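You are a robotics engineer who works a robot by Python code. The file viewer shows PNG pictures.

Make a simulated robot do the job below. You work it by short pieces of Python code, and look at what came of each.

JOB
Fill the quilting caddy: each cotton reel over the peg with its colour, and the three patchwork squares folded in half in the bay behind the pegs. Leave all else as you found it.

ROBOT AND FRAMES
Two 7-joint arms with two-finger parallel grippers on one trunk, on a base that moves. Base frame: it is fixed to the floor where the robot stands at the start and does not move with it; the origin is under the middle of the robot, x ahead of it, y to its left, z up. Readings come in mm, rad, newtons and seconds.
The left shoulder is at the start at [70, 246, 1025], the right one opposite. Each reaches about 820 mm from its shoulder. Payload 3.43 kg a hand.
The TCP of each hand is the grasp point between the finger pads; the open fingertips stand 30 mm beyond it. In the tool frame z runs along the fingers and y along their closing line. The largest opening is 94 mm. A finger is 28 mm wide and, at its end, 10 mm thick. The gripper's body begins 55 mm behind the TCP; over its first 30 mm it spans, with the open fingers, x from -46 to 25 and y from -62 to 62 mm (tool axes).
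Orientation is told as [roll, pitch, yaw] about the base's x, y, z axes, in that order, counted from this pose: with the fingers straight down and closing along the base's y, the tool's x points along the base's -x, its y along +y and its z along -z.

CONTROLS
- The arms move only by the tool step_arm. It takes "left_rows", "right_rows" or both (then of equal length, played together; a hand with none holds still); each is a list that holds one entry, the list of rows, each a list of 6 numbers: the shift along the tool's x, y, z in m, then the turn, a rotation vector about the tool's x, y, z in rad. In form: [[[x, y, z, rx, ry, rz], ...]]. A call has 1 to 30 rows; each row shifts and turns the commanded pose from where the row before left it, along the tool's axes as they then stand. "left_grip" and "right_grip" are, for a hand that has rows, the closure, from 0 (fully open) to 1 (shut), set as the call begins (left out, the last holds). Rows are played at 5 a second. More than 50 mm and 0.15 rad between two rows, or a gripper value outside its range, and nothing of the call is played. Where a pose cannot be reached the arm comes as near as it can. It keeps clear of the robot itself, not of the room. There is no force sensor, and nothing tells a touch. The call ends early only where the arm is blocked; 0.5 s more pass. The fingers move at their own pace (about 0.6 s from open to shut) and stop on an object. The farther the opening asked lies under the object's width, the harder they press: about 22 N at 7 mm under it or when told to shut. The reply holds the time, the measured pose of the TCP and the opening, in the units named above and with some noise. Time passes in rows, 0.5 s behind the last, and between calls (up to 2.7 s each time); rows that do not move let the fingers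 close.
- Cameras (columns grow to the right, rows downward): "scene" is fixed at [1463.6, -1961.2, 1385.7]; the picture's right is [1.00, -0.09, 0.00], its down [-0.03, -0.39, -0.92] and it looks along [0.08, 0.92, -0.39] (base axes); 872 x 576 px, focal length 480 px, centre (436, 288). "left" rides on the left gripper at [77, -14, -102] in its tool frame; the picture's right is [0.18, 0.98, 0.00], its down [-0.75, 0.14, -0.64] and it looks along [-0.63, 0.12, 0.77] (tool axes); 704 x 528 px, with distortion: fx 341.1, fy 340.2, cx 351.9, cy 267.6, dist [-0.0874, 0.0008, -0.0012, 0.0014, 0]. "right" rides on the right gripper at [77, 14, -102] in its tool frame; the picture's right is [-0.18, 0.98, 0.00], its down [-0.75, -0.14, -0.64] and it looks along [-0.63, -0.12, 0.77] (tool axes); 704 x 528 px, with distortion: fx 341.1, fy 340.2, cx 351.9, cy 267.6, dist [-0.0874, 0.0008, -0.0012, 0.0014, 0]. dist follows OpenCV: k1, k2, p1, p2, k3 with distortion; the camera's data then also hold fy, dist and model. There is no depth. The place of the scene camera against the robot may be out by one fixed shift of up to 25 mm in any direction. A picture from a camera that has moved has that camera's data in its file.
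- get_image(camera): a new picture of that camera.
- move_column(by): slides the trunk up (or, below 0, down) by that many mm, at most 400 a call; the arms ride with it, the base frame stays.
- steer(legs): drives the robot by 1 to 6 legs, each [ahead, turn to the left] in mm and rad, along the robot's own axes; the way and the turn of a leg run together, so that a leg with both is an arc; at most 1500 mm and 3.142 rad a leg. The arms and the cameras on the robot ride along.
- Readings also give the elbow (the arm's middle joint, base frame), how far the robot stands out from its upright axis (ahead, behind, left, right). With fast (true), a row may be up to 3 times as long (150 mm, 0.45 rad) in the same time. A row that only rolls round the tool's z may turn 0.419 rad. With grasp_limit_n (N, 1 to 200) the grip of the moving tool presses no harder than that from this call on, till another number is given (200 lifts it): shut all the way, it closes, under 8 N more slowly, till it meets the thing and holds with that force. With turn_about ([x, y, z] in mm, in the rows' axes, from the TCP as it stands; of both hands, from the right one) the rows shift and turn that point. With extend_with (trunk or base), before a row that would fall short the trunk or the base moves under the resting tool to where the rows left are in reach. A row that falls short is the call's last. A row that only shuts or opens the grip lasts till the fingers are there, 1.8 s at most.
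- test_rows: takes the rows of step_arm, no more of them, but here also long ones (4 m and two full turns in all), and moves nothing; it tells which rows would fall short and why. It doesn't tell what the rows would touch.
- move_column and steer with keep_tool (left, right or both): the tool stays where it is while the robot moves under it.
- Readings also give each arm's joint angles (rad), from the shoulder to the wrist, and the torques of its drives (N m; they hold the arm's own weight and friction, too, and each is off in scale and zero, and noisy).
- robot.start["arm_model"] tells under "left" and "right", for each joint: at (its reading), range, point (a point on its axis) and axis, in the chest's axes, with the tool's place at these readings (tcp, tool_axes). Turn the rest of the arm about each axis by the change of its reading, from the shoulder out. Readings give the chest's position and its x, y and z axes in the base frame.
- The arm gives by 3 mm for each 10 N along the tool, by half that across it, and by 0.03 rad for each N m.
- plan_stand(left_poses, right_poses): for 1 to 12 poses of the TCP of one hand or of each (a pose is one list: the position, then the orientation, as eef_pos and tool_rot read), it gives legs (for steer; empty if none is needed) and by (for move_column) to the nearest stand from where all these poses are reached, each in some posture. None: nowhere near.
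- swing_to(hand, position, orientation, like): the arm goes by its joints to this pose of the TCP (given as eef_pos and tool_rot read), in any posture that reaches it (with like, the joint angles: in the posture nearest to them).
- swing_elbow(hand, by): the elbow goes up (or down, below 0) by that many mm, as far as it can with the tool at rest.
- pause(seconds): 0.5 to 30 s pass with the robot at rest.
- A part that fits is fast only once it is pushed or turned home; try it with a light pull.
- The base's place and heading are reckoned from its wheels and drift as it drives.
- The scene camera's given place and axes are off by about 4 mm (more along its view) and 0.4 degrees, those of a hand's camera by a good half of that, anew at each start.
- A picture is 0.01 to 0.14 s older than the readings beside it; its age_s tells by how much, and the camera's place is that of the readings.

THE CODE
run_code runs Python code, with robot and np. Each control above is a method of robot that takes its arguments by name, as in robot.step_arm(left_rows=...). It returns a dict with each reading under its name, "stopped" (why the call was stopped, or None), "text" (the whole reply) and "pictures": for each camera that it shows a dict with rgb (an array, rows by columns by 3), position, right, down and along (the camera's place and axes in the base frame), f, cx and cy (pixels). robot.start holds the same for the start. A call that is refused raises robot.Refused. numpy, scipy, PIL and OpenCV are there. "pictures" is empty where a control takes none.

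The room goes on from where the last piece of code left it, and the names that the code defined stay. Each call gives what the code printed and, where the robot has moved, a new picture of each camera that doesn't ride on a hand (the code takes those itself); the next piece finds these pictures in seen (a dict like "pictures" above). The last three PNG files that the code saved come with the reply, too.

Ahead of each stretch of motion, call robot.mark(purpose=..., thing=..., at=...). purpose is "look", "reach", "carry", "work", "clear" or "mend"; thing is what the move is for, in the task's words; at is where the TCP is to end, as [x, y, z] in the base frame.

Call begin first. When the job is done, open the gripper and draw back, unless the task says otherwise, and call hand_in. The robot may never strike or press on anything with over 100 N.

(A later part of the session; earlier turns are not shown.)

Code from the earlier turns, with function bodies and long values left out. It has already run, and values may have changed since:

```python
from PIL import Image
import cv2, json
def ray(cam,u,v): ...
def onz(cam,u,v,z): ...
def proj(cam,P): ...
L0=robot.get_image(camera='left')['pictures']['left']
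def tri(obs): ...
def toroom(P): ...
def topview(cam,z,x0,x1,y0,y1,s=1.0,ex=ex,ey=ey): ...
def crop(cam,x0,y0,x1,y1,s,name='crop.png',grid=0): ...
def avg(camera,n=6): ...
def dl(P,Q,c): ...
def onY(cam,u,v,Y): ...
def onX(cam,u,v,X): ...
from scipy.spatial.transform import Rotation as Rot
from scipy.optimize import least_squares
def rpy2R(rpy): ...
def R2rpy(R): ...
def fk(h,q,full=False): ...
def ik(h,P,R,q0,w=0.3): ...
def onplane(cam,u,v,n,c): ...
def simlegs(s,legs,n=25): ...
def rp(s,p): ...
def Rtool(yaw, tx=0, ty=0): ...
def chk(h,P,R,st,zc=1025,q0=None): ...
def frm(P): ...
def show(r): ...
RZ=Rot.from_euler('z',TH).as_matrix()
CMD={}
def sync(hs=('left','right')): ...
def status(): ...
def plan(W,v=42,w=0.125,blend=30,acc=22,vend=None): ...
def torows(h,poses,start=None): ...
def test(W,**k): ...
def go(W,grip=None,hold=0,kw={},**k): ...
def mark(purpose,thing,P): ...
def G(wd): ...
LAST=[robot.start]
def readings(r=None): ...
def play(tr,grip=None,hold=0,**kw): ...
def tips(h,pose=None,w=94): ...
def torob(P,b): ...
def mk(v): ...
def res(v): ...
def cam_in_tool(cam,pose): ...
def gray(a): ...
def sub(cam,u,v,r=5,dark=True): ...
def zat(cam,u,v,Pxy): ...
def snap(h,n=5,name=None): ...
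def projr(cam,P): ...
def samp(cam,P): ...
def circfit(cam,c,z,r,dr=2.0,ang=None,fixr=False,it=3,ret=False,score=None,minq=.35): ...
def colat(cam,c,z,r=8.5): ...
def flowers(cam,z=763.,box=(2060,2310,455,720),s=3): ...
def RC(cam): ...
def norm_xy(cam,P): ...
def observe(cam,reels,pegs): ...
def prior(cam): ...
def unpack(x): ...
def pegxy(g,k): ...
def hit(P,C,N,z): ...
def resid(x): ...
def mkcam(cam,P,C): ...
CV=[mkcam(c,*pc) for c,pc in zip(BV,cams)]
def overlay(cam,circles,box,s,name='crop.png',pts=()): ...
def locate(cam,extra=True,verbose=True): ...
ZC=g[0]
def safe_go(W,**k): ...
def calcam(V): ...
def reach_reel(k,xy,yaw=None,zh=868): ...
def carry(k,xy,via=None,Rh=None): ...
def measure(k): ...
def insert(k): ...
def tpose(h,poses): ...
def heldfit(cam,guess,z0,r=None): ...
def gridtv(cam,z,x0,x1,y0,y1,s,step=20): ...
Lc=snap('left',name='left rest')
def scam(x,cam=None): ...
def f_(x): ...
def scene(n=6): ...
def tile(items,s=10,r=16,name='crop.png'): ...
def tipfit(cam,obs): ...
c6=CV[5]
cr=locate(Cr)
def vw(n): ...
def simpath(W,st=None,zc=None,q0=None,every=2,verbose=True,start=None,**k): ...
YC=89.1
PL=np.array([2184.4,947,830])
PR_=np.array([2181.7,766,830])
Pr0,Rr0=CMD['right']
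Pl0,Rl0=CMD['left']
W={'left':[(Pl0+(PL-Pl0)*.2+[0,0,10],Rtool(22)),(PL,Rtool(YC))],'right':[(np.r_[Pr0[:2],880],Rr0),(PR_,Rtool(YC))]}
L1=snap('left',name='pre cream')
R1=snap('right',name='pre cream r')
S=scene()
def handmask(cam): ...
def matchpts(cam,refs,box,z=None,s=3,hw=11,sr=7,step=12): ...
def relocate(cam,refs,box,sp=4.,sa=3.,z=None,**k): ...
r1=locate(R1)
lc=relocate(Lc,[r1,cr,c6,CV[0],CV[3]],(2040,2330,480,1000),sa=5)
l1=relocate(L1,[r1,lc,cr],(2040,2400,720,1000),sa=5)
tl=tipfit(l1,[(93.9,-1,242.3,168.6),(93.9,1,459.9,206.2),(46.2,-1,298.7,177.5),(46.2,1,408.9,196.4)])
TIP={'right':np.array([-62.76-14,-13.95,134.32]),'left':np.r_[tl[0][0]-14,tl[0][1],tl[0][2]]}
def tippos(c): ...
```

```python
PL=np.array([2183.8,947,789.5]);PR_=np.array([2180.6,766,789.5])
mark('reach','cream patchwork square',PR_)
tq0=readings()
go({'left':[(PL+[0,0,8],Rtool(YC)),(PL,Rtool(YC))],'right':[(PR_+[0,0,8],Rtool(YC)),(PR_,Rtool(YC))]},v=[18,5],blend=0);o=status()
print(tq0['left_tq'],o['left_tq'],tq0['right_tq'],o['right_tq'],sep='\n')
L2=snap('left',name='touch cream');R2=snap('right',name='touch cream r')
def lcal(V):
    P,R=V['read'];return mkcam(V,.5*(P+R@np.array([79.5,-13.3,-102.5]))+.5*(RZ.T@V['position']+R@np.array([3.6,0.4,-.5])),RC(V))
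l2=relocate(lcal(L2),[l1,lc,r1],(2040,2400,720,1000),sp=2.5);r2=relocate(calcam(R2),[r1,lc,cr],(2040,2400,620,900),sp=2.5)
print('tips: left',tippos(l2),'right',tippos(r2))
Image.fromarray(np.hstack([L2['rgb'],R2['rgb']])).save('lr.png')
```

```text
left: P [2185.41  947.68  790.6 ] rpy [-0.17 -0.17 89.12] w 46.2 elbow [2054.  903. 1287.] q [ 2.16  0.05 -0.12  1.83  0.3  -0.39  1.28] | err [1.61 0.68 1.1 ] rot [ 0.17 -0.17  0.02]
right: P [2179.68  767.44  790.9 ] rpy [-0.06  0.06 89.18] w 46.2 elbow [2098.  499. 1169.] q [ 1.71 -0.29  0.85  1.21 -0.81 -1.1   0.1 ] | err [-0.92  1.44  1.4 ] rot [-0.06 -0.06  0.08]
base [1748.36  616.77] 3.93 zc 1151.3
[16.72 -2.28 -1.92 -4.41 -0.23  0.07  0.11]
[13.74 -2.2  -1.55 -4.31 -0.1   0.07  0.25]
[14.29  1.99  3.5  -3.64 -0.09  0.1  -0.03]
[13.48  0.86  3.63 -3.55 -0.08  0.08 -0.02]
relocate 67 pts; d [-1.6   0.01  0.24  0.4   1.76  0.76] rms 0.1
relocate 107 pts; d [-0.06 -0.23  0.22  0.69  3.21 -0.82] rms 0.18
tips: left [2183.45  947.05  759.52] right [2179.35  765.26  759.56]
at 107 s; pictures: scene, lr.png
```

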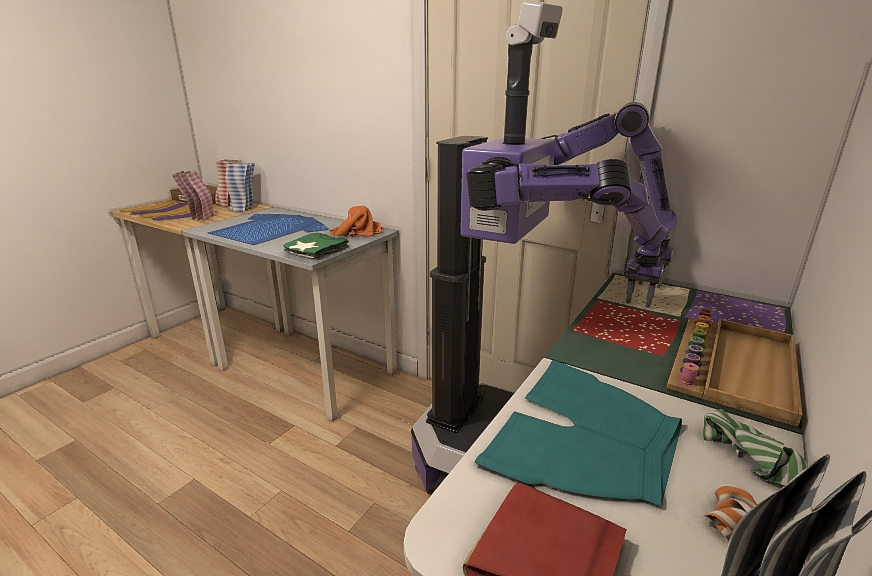

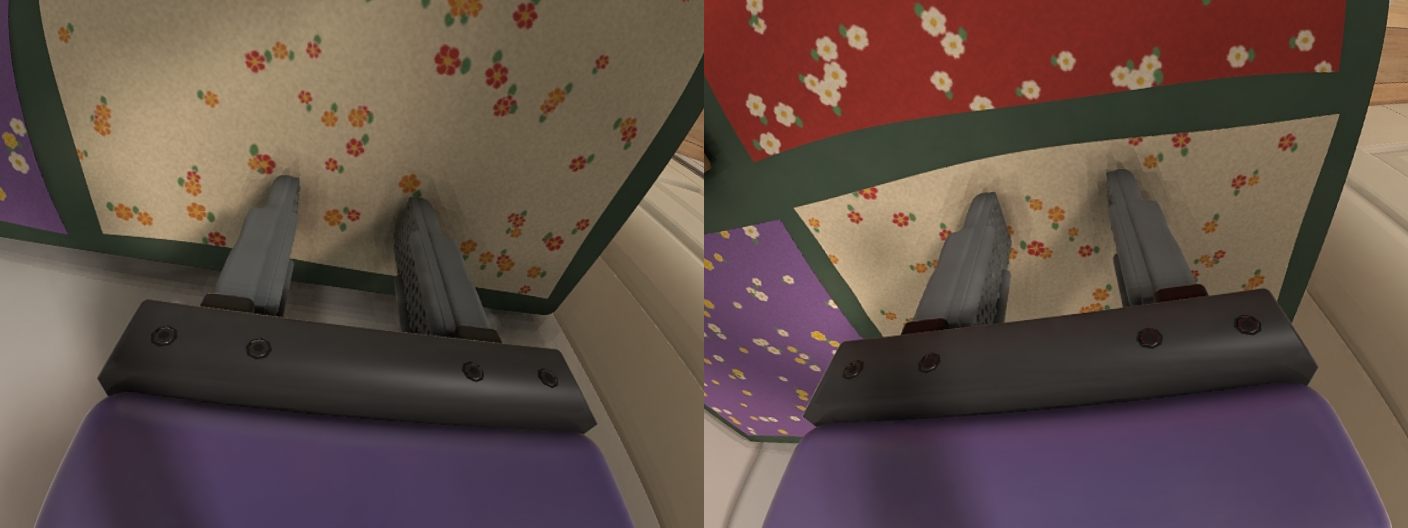

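```python
mark('work','cream patchwork square (pinch the middle line)',CMD['right'][0])
play({'left':[CMD['left']],'right':[CMD['right']]},grip={'left':1.0,'right':1.0});status()
L3=snap('left',name='pinch cream');R3=snap('right',name='pinch cream r')
Image.fromarray(np.hstack([L3['rgb'],R3['rgb']])).save('lr.png')
S=scene();crop(S,570,230,730,350,8,'crop.png')
```

```text
left: P [2183.29  947.84  790.9 ] rpy [ 0.   -0.17 88.84] w 5.9 elbow [2056.  902. 1285.] q [ 2.16  0.05 -0.11  1.83  0.3  -0.38  1.28] | err [-0.51  0.84  1.4 ] rot [ 0.17 -0.   -0.26]
right: P [2179.3   767.28  790.9 ] rpy [-0.11 -0.17 89.3 ] w 2.0 elbow [2098.  499. 1171.] q [ 1.71 -0.29  0.85  1.21 -0.81 -1.09  0.1 ] | err [-1.3   1.28  1.4 ] rot [ 0.17 -0.12  0.2 ]
base [1748.36  616.77] 3.93 zc 1151.2
at 108 s; pictures: scene, lr.png, crop.png
```

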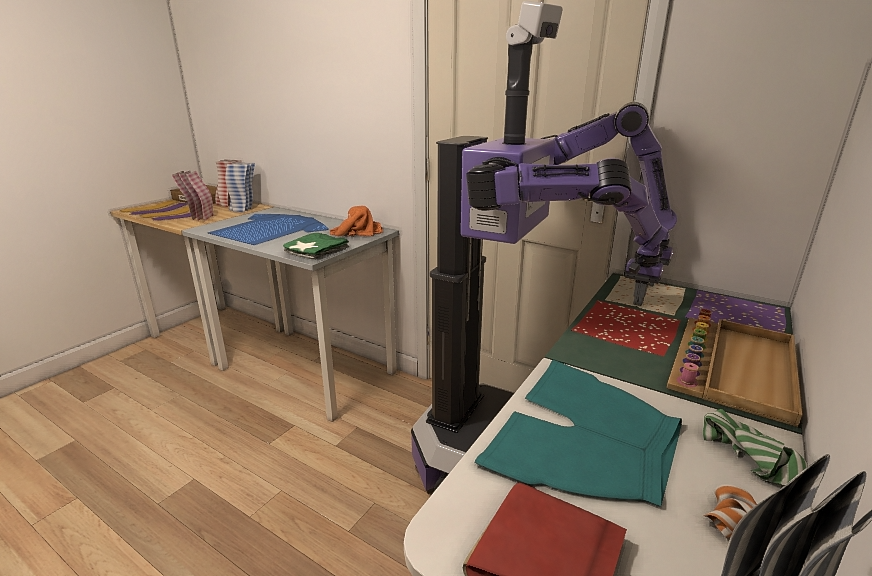

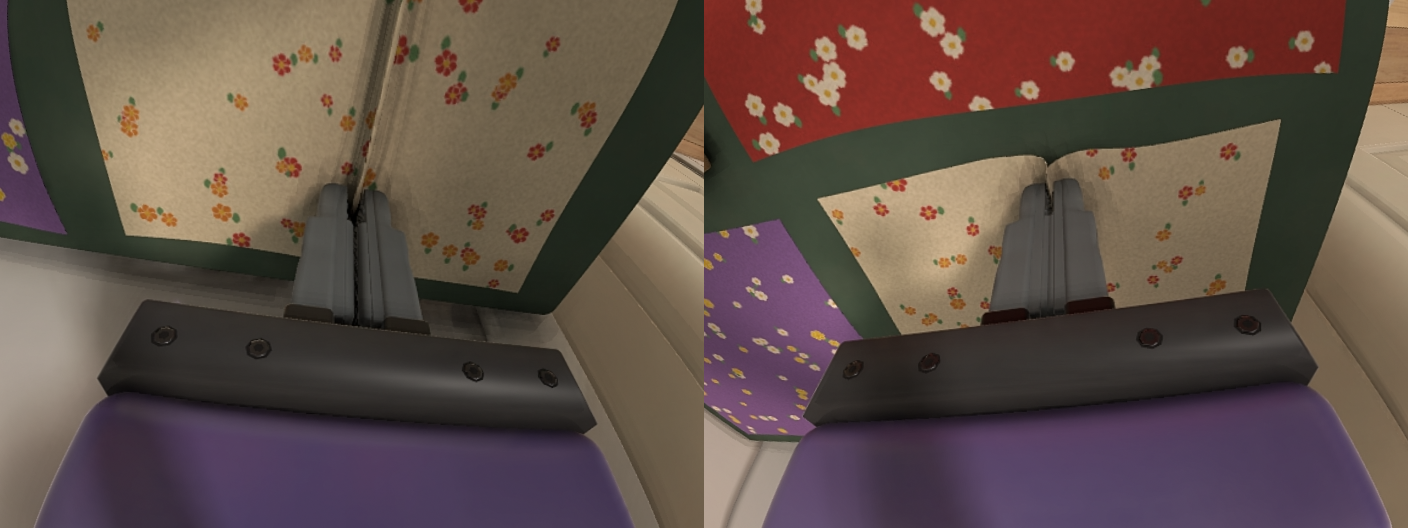

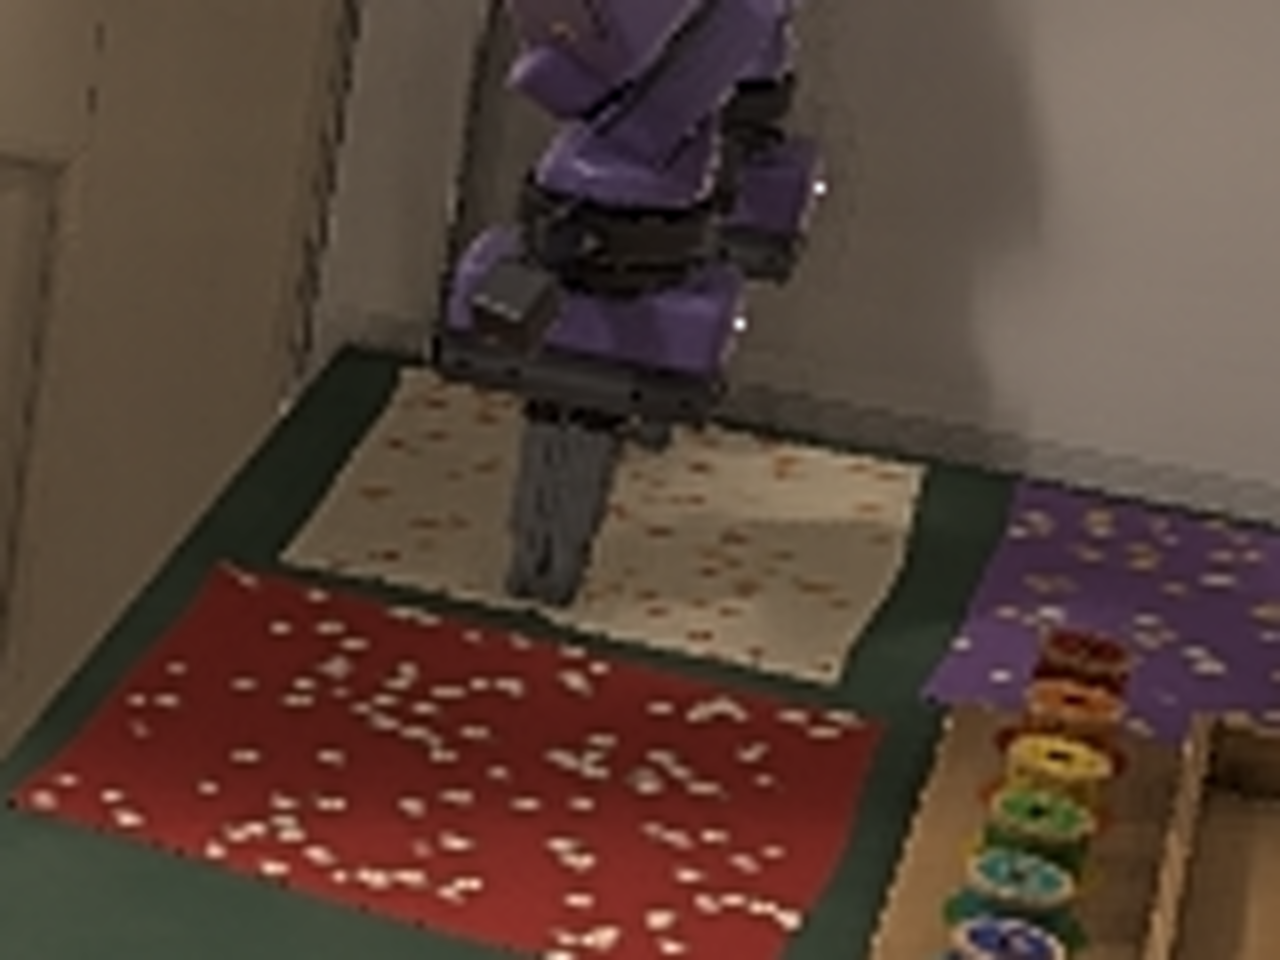

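```python
l3=mkcam(L3,RZ.T@l2['position'],RC(l2));r3=relocate(calcam(R3),[r1,r2],(2040,2400,600,735),sp=2.5)
for nm,cam,u,v in [('FL',l3,126,235),('NL',l3,517,292),('FR',r3,114,198),('NR',r3,576.5,120)]: print(nm,toroom(onz(cam,u,v,ZC)))
print(tippos(l3),tippos(r3))
a=np.hstack([L3['rgb'][100:300,270:450],R3['rgb'][100:300,260:440]]);Image.fromarray(cv2.resize(np.clip(a*1.5,0,255).astype(np.uint8),None,fx=4.5,fy=4.5,interpolation=cv2.INTER_CUBIC)).save('crop.png')
```

```text
relocate 78 pts; d [ 0.18 -1.29 -0.21  0.03  1.29  1.55] rms 0.1
FL [2290.87  976.14  759.73]
NL [2083.29  980.04  759.73]
FR [2284.41  736.85  759.73]
NR [2084.1   742.16  759.73]
[2183.45  947.12  759.56] [2178.89  765.33  759.69]
at 108 s; pictures: crop.png
```

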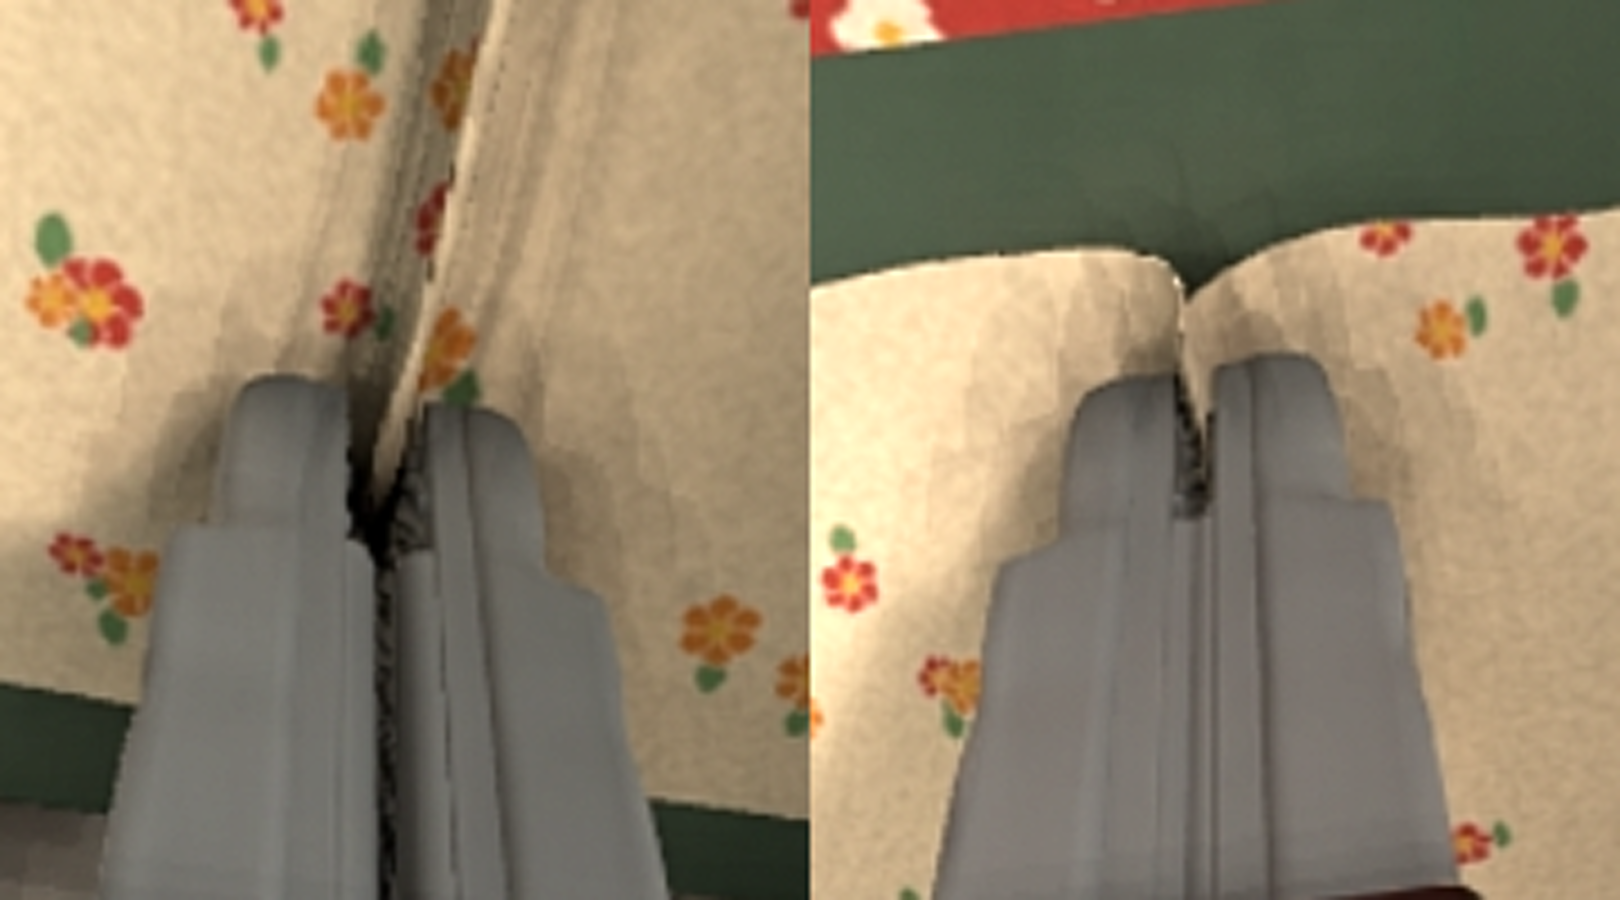

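```python
PL,RL_=CMD['left'];PR_,RR_=CMD['right']
W={'left':[(PL+[0,0,4],RL_),(PL+[0,0,135],RL_)],'right':[(PR_+[0,0,4],RR_),(PR_+[0,0,135],RR_)]}
simpath(W,v=[3,22],blend=0,verbose=False)
mark('work','cream patchwork square (lift to fold it in half)',PR_+[0,0,135])
safe_go(W,v=[3,22],blend=0,acc=10);status()
L4=snap('left',name='hang cream');R4=snap('right',name='hang cream r')
Image.fromarray(np.hstack([L4['rgb'],R4['rgb']])).save('lr.png')
S=scene();crop(S,570,200,730,340,8,'crop.png')
```

```text
left 9 rows; elbow Y range 881.0 903.0 max err 0 end q [ 2.56 -0.01 -0.16  1.99  0.35 -0.68  1.39]
right 9 rows; elbow Y range 472.0 500.0 max err 0 end q [ 1.99 -0.19  1.02  1.36 -0.61 -1.3   0.16]
left: P [2184.13  947.72  924.8 ] rpy [ 0.   -0.06 88.84] w 2.1 elbow [1984.  880. 1378.] q [ 2.55 -0.02 -0.16  1.98  0.36 -0.69  1.38] | err [0.33 0.72 0.3 ] rot [ 0.06 -0.   -0.26]
right: P [2181.    766.19  923.8 ] rpy [ 0.06 -0.29 89.24] w 2.0 elbow [2091.  474. 1252.] q [ 2.   -0.18  1.01  1.37 -0.61 -1.29  0.15] | err [ 0.4   0.19 -0.7 ] rot [0.29 0.05 0.14]
base [1748.36  616.77] 3.93 zc 1150.2
at 112 s; pictures: scene, lr.png, crop.png
```

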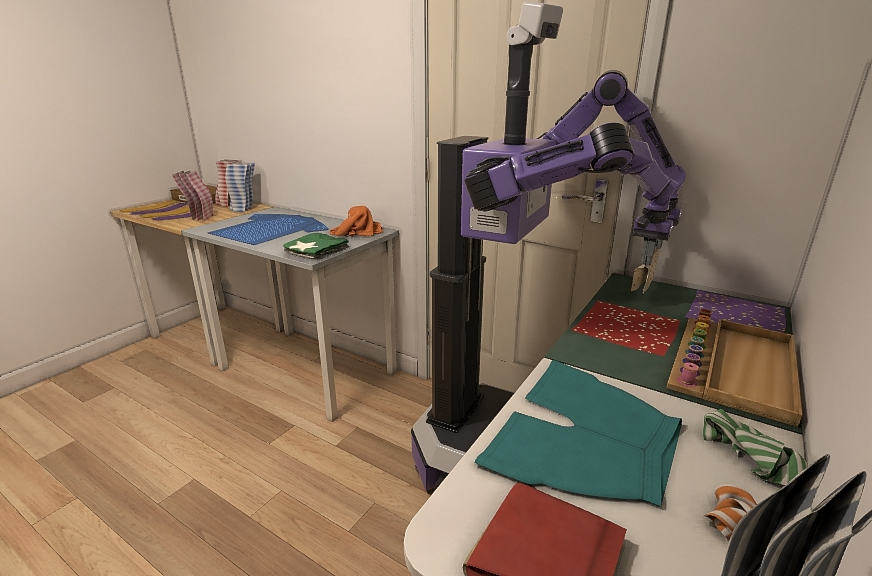

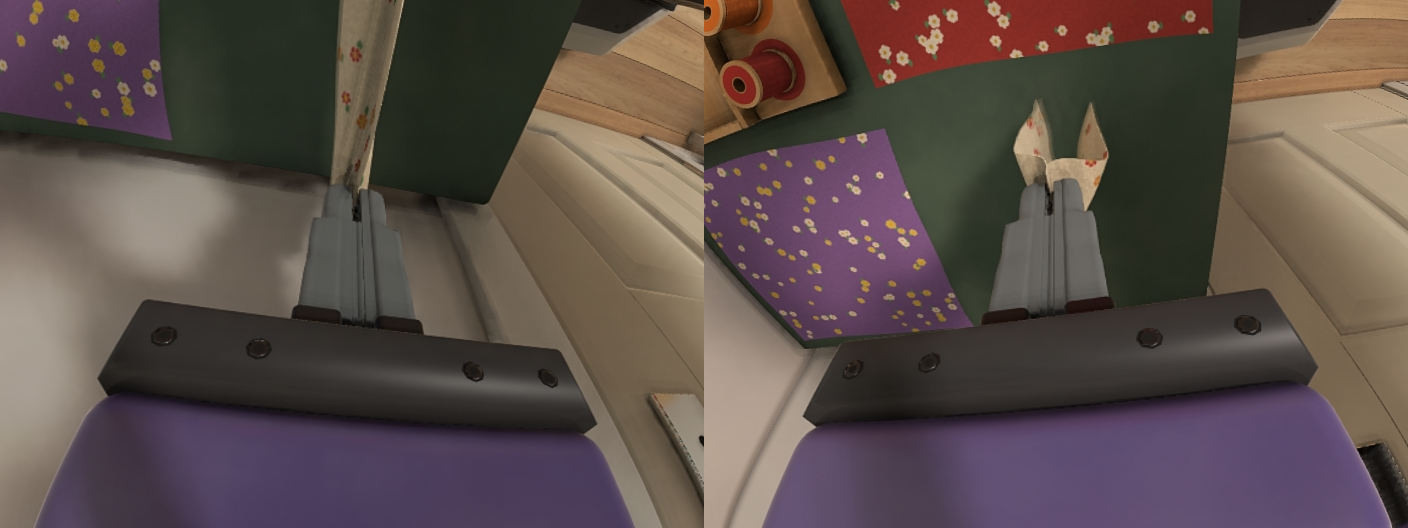

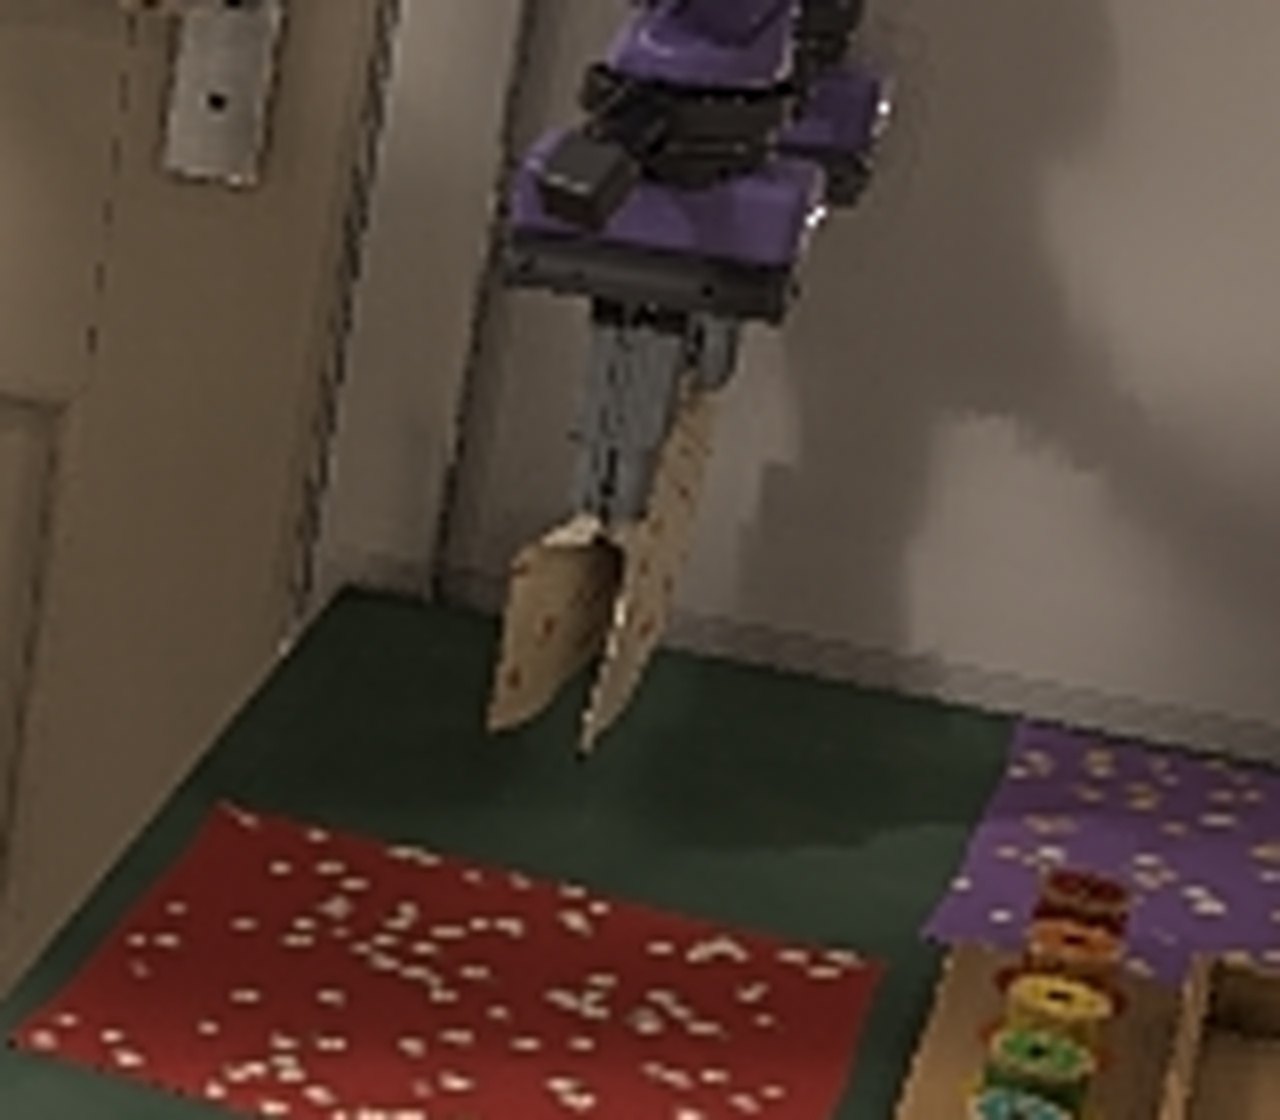

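```python
r4=calcam(R4)
for nm,a,b in [('far corner',(333,98),(642.6,294.2)),('near corner',(388,102),(630.8,291)),('near shoulder',(404,156),(634,270.5)),('far shoulder',(310,150),(648,270))]:
    P,e=tri([(r4,*a),(S,*b)]);print(nm,toroom(P),np.round(e,1).tolist())
print(tippos(r4))
a=np.hstack([L4['rgb'][0:240,270:450],R4['rgb'][60:300,260:440]]);Image.fromarray(cv2.resize(np.clip(a*1.5,0,255).astype(np.uint8),None,fx=4.5,fy=4.5,interpolation=cv2.INTER_CUBIC)).save('crop.png')
def Rc(tx,yaw=90-1.13): return Rot.from_euler('z',yaw-90,degrees=True).as_matrix()@Rtool(90,tx)
def two(X,Y,Z,tx,sep=181,yaw=90-1.13):
    """both hands from the midpoint of their fingertips"""
    R=Rc(tx,yaw);d=-R[:,0];c=np.array([X,Y,Z],float)-R[:,2]*31.7
    return (c+d*sep/2,R),(c-d*sep/2,R)
def W2(ps,**k):
    t=[two(*p,**k) for p in ps];return {'left':[a for a,b in t],'right':[b for a,b in t]}
for Xr in (1776,1860):
    st=np.array([Xr,620,np.radians(2)]);print(Xr)
    for zc in (1150,1060):
        for p in [(2535,560,880,25),(2500,560,840,22),(2435,560,775,15)]:
            l,r_=two(*p);print(zc,p,chk('left',*l,st,zc,np.array([2.1,-.3,.4,.8,0,-1.1,2.2]))[:2],chk('right',*r_,st,zc,np.array([2.,-.1,.2,1.,0,-1.,-.8]))[:2])
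```

```text
far corner [2188.56  738.06  803.91] [[-2.9, 1.3], [-0.8, -0.0]]
near corner [2154.68  746.8   803.45] [[-0.9, 0.3], [-0.3, -0.0]]
near shoulder [2153.    756.53  866.58] [[0.1, -0.0], [-0.0, 0.0]]
far shoulder [2193.23  739.13  882.06] [[1.0, -0.5], [0.1, 0.0]]
[2180.24  766.06  892.01]
1776
1150 (2535, 560, 880, 25) (array([ 1.55, -0.34,  0.31,  0.19, -0.21, -1.07,  2.28]), np.float64(15.7)) (array([ 1.89, -0.06,  0.17,  0.81, -0.13, -0.77, -1.02]), np.float64(0.0))
1150 (2500, 560, 840, 22) (array([ 1.49, -0.35,  0.33,  0.19, -0.23, -1.13,  2.32]), np.float64(1.9)) (array([ 1.91, -0.06,  0.15,  0.99, -0.16, -0.66, -1.01]), np.float64(0.0))
1150 (2435, 560, 775, 15) (array([ 1.69, -0.35,  0.19,  0.71, -0.12, -0.87,  2.32]), np.float64(0.0)) (array([ 1.9 , -0.06,  0.15,  1.17, -0.18, -0.57, -1.  ]), np.float64(0.0))
1060 (2535, 560, 880, 25) (array([ 1.71, -0.36,  0.22,  0.19,  0.02, -1.25,  2.3 ]), np.float64(12.7)) (array([ 2.06, -0.04,  0.21,  0.85, -0.07, -0.93, -1.  ]), np.float64(0.0))
1060 (2500, 560, 840, 22) (array([ 1.81, -0.33,  0.28,  0.47, -0.06, -1.15,  2.33]), np.float64(0.0)) (array([ 2.11, -0.03,  0.19,  1.06, -0.12, -0.81, -0.99]), np.float64(0.0))
1060 (2435, 560, 775, 15) (array([ 1.95, -0.33,  0.26,  0.9 , -0.05, -0.94,  2.33]), np.float64(0.0)) (array([ 2.13, -0.03,  0.19,  1.29, -0.15, -0.7 , -0.98]), np.float64(0.0))
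1860
1150 (2535, 560, 880, 25) (array([ 2.05, -0.38,  0.2 ,  1.06, -0.13, -0.66,  2.33]), np.float64(0.0)) (array([ 2.2 , -0.09,  0.12,  1.41, -0.23, -0.44, -0.98]), np.float64(0.0))
1150 (2500, 560, 840, 22) (array([ 2.05, -0.38,  0.23,  1.18, -0.21, -0.58,  2.38]), np.float64(0.0)) (array([ 2.18, -0.12,  0.11,  1.5 , -0.24, -0.36, -0.98]), np.float64(0.0))
1150 (2435, 560, 775, 15) (array([ 2.  , -0.38,  0.26,  1.31, -0.3 , -0.52,  2.46]), np.float64(0.0)) (array([ 2.11, -0.13,  0.11,  1.61, -0.27, -0.28, -0.96]), np.float64(0.0))
1060 (2535, 560, 880, 25) (array([ 2.23, -0.33,  0.28,  1.09, -0.06, -0.83,  2.33]), np.float64(0.0)) (array([ 2.38, -0.04,  0.18,  1.43, -0.18, -0.63, -0.96]), np.float64(0.0))
1060 (2500, 560, 840, 22) (array([ 2.26, -0.35,  0.28,  1.24, -0.06, -0.73,  2.33]), np.float64(0.0)) (array([ 2.38, -0.03,  0.19,  1.56, -0.27, -0.55, -0.91]), np.float64(0.0))
1060 (2435, 560, 775, 15) (array([ 2.26, -0.38,  0.3 ,  1.42, -0.05, -0.63,  2.32]), np.float64(0.0)) (array([ 2.35, -0.07,  0.16,  1.72, -0.21, -0.45, -0.96]), np.float64(0.0))
at 112 s; pictures: crop.png
```

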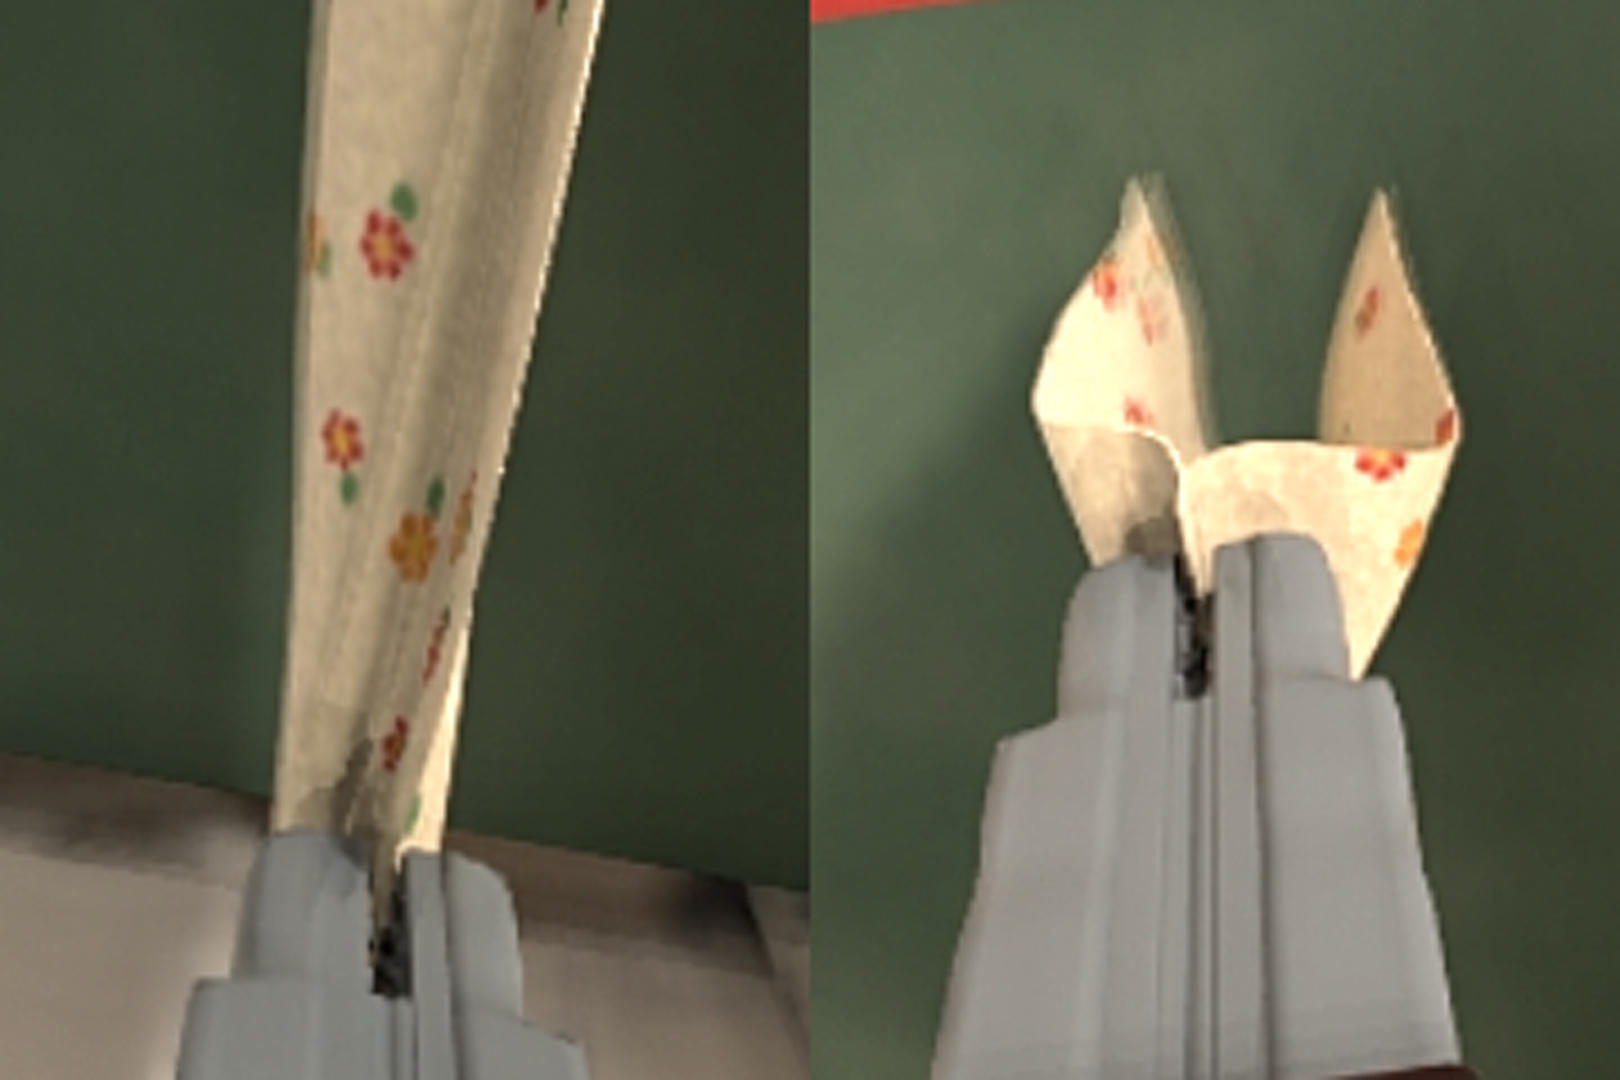

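```python
def intool(cam,u,v,z):
    o,d=ray(cam,u,v);R=cam['read'][1];d=R.T@RZ.T@d;o=np.array([76.8,14.0,-104.3]) if cam['hand']=='right' else np.array([79.5,-14,-104.2]);return o+d*(z-o[2])/d[2]
print([intool(r4,u,v,-55) for u,v in [(137,342),(566,289)]],[intool(r4,u,v,-68) for u,v in [(99,415),(614,367)]])
o=readings();st0=o['base'];st1=st0+[135*np.cos(st0[2]),135*np.sin(st0[2]),0]
l,r_=CMD['left'],CMD['right'];print('sep',np.linalg.norm(l[0]-r_[0]))
Wa=W2([(2215,770,930,5),(2290,548,930,18)])
qa=simpath(Wa,v=38,blend=60,every=3)
test(Wa,v=38,blend=60,acc=8)
sh=np.r_[(st1-st0)[:2],0]
start={h:(Wa[h][-1][0]+sh,Wa[h][-1][1]) for h in Wa}
Wb=W2([(2535,556,915,35),(2547,556,865,35),(2517,556,856,35),(2487,556,838,34),(2457,556,813,32),(2439,556,796,31),(2429,556,778,30)])
qb=simpath(Wb,st=st1,q0=qa,start=start,v=25,every=3)
```

```text
[array([ 22.46, -49.62, -55.  ]), array([ 22.41,  48.82, -55.  ])] [array([ 11.22, -62.41, -68.  ]), array([ 11.49,  55.38, -68.  ])]
sep 181.02828508274612
left [2189.  934.  930.] [ 2.58 -0.04 -0.14  1.99  0.37 -0.69  1.41] 0.0 [1981.  872. 1379.]
left [2220.  840.  960.] [ 2.65 -0.21  0.04  1.96  0.46 -0.69  1.58] 0.0 [1964.  817. 1386.]
left [2252.  738.  961.] [ 2.64 -0.38  0.21  1.83  0.47 -0.63  1.8 ] 0.0 [1962.  765. 1370.]
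left [2279.  648.  960.] [ 2.52 -0.38  0.41  1.62 -0.   -0.63  2.33] 0.0 [1984.  761. 1350.]
left [2282.  639.  960.] [ 2.51 -0.38  0.43  1.59 -0.06 -0.64  2.39] 0.0 [1987.  761. 1347.]
left 11 rows; elbow Y range 761.0 872.0 max err 0 end q [ 2.51 -0.38  0.43  1.59 -0.06 -0.64  2.39]
right [2185.  753.  930.] [ 2.02 -0.15  1.01  1.42 -0.62 -1.28  0.16] 0.0 [2091.  461. 1259.]
right [2217.  659.  960.] [ 2.16  0.13  0.95  1.69 -0.75 -1.21  0.12] 0.0 [2086.  380. 1298.]
right [2248.  557.  961.] [ 2.25  0.4   0.81  1.89 -0.97 -1.12  0.04] 0.0 [2067.  299. 1308.]
right [2276.  467.  960.] [ 2.32  0.64  0.68  1.98 -1.17 -1.07 -0.06] 0.0 [2040.  231. 1298.]
right [2278.  458.  960.] [ 2.32  0.67  0.67  1.98 -1.19 -1.06 -0.08] 0.0 [2036.  224. 1296.]
right 11 rows; elbow Y range 224.0 461.0 max err 0 end q [ 2.32  0.67  0.67  1.98 -1.19 -1.06 -0.08]
14 rows; every row is in reach
left [2432.  648.  957.] [ 2.47 -0.38  0.42  1.56 -0.14 -0.6   2.43] 0.0 [2129.  771. 1341.]
left [2500.  647.  944.] [ 2.29 -0.38  0.37  1.39 -0.57 -0.48  2.69] 0.0 [2160.  774. 1305.]
left [2526.  647.  894.] [ 2.09 -0.38  0.33  1.25 -0.88 -0.44  2.91] 0.0 [2187.  777. 1258.]
left [2468.  647.  861.] [ 2.15 -0.38  0.36  1.44 -0.95 -0.37  2.98] 15.9 [2180.  776. 1272.]
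left [2419.  647.  814.] [ 2.1  -0.38  0.36  1.51 -0.96 -0.33  2.98] 28.1 [2186.  776. 1259.]
left [2415.  647.  805.] [ 2.08 -0.38  0.36  1.5  -0.96 -0.33  2.98] 29.3 [2188.  776. 1254.]
left 14 rows; elbow Y range 771.0 777.0 max err 29.3 end q [ 2.08 -0.38  0.36  1.5  -0.96 -0.33  2.98]
right [2428.  467.  957.] [ 2.3   0.65  0.67  1.95 -1.25 -1.03 -0.07] 0.0 [2176.  238. 1294.]
right [2497.  466.  944.] [ 2.18  0.58  0.67  1.8  -1.55 -0.88  0.03] 0.0 [2199.  257. 1276.]
right [2522.  466.  894.] [ 2.03  0.52  0.66  1.68 -1.76 -0.79  0.13] 0.0 [2221.  273. 1244.]
right [2464.  466.  861.] [ 2.02  0.58  0.63  1.87 -1.95 -0.86  0.37] 0.0 [2216.  257. 1237.]
right [2416.  466.  814.] [ 1.93  0.6   0.61  1.96 -2.07 -0.9   0.51] 0.0 [2220.  252. 1215.]
right [2411.  466.  805.] [ 1.91  0.6   0.61  1.96 -2.09 -0.9   0.53] 0.0 [2222.  253. 1210.]
right 14 rows; elbow Y range 238.0 273.0 max err 0 end q [ 1.91  0.6   0.61  1.96 -2.09 -0.9   0.53]
at 112 s; pictures: scene
```

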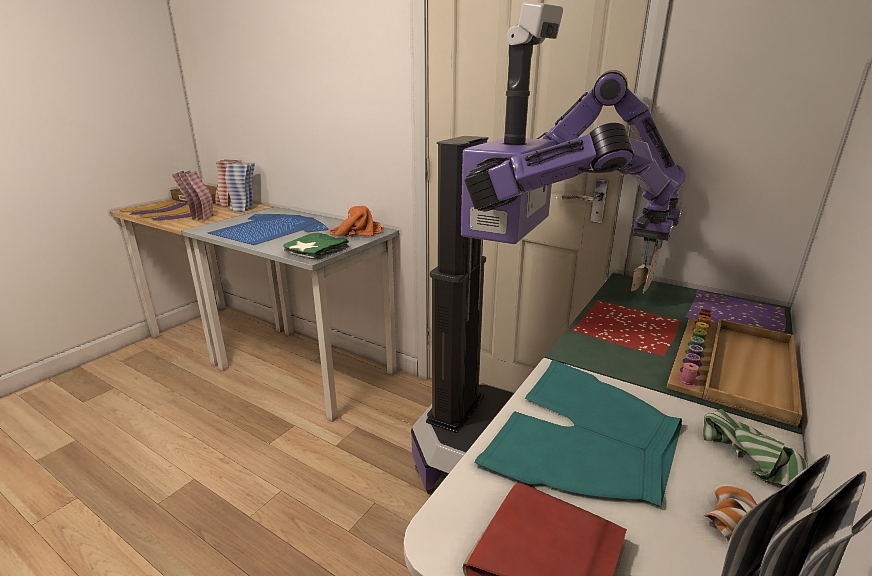

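```python
LAY=[(2547,556,865,35),(2487,556,838,34),(2439,556,796,31),(2429,556,778,30)]
for Xr in (1776,1810,1845,1883):
    for zc in (1150,1100,1050):
        st=np.array([Xr,617+(Xr-1748)*.069,st0[2]]);q=np.array([2.1,-.38,.35,1.,-.2,-.8,2.4]);res_=[]
        for p in LAY:
            q,e,el=chk('left',*two(*p)[0],st,zc,q);res_.append((round(q[3],2),round(q[6],2),float(e)))
        qr,er,_=chk('right',np.array([2433,763,790]),Rtool(88),st,zc,np.array([1.7,-.36,.5,.5,-.2,-1.3,-.2]))
        print(Xr,zc,np.array(res_).tolist(),'| purple right',round(qr[3],2),er)
Image.fromarray(np.hstack([cv2.resize(L4['rgb'][340:528,560:704],None,fx=4,fy=4),cv2.resize(R4['rgb'][340:528,560:704],None,fx=4,fy=4)])).save('c2.png')
crop(S,550,170,620,230,12,'crop.png',10)
```

```text
1776 1150 [[0.19, 2.33, 11.6], [0.85, 2.58, 0.0], [1.06, 2.78, 0.0], [1.07, 2.82, 0.0]] | purple right 0.23 61.3
1776 1100 [[0.19, 2.33, 6.4], [0.93, 2.56, 0.0], [1.15, 2.68, 0.0], [1.17, 2.73, 0.0]] | purple right 0.24 53.0
1776 1050 [[0.19, 2.34, 4.5], [0.97, 2.6, 0.0], [1.21, 2.69, 0.0], [1.23, 2.71, 0.0]] | purple right 0.26 47.7
1810 1150 [[0.65, 2.47, 0.0], [1.1, 2.79, 0.0], [1.25, 2.98, 3.1], [1.24, 2.98, 5.2]] | purple right 0.27 40.2
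1810 1100 [[0.73, 2.43, 0.0], [1.16, 2.67, 0.0], [1.34, 2.9, 0.0], [1.35, 2.96, 0.0]] | purple right 0.29 32.1
1810 1050 [[0.76, 2.39, 0.0], [1.19, 2.54, 0.0], [1.39, 2.71, 0.0], [1.41, 2.77, 0.0]] | purple right 0.3 26.8
1845 1150 [[0.97, 2.65, 0.0], [1.28, 2.98, 3.2], [1.38, 2.98, 14.8], [1.37, 2.98, 17.1]] | purple right 0.32 19.5
1845 1100 [[1.03, 2.55, 0.0], [1.35, 2.87, 0.0], [1.48, 2.98, 6.7], [1.48, 2.98, 9.6]] | purple right 0.35 11.4
1845 1050 [[1.05, 2.46, 0.0], [1.38, 2.67, 0.0], [1.55, 2.9, 0.0], [1.57, 2.98, 0.0]] | purple right 0.36 6.2
1883 1150 [[1.22, 2.89, 0.0], [1.43, 2.98, 15.1], [1.51, 2.98, 26.7], [1.5, 2.98, 29.3]] | purple right 0.45 0.0
1883 1100 [[1.26, 2.72, 0.0], [1.52, 2.98, 5.5], [1.61, 2.98, 17.3], [1.61, 2.98, 20.5]] | purple right 0.66 0.0
1883 1050 [[1.28, 2.56, 0.0], [1.56, 2.84, 0.0], [1.69, 2.98, 5.7], [1.7, 2.98, 9.3]] | purple right 0.76 0.0
at 112 s; pictures: c2.png, crop.png
```

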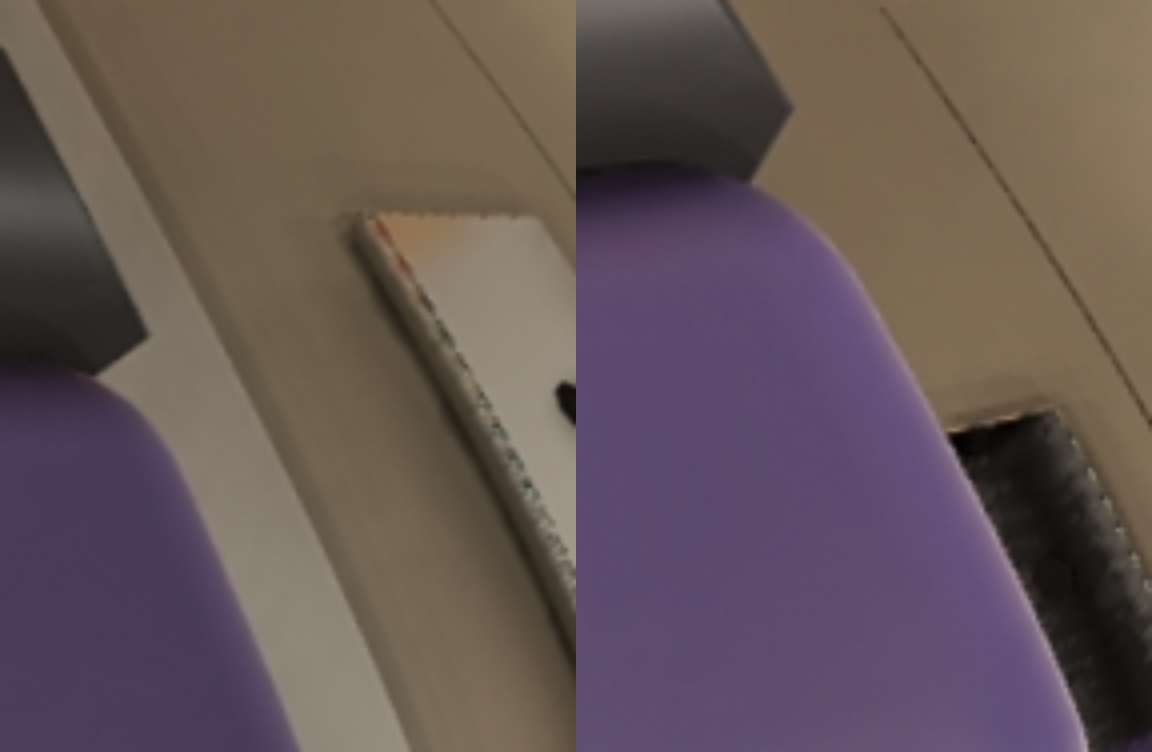

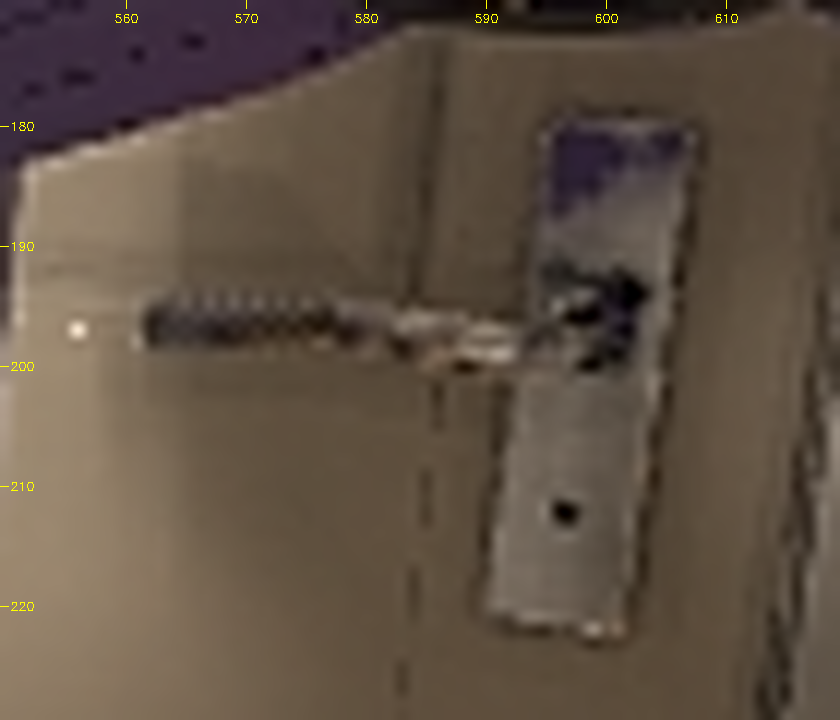

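```python
def base_move(fn,**k):
    b0=readings();r=fn(**k);LAST[0]=r;b1=readings();print(r['stopped'])
    keep=k.get('keep_tool')
    for h in ('left','right'):
        if keep in (h,'both'): continue
        P,R=CMD[h];a=b1['base'][2]-b0['base'][2];Rz=Rot.from_euler('z',a).as_matrix()
        CMD[h]=(np.r_[b1['base'][:2],0]+Rz@(P-np.r_[b0['base'][:2],0])+[0,0,k.get('by',0)],Rz@R)
    return r
mark('carry','cream patchwork square',CMD['right'][0]+[40,3,0])
r=base_move(robot.steer,legs=[[42.0,0.0]]);status()
R5=snap('right',name='after steer');L5=snap('left',name='after steer l')
r5=relocate(calcam(R5),[r1,cr,CV[0],lc],(2040,2330,560,735),sp=6,sa=6,sr=9)
print('odometry->map shift at right tip',tippos(r5)-tippos(calcam(R5)))
Image.fromarray(np.hstack([L5['rgb'],R5['rgb']])).save('lr.png')
```

```text
None
left: P [2224.18  951.3   926.  ] rpy [-0.11 -0.06 88.84] w 2.1 elbow [2025.  886. 1377.] q [ 2.56 -0.02 -0.16  1.98  0.36 -0.69  1.38] | err [0.8  1.27 1.5 ] rot [ 0.06 -0.12 -0.43]
right: P [2221.15  767.97  924.6 ] rpy [-0.17 -0.34 89.18] w 2.0 elbow [2131.  474. 1251.] q [ 2.   -0.18  1.01  1.37 -0.61 -1.29  0.15] | err [ 0.43 -1.05  0.1 ] rot [ 0.34 -0.18 -0.09]
base [1788.93  618.49] 4.1 zc 1150.4
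relocate 49 pts; d [ 0.28  0.66  0.08  0.25 -0.52  1.47] rms 0.29
odometry->map shift at right tip [0.28 0.66 0.08]
at 114 s; pictures: scene, lr.png
```

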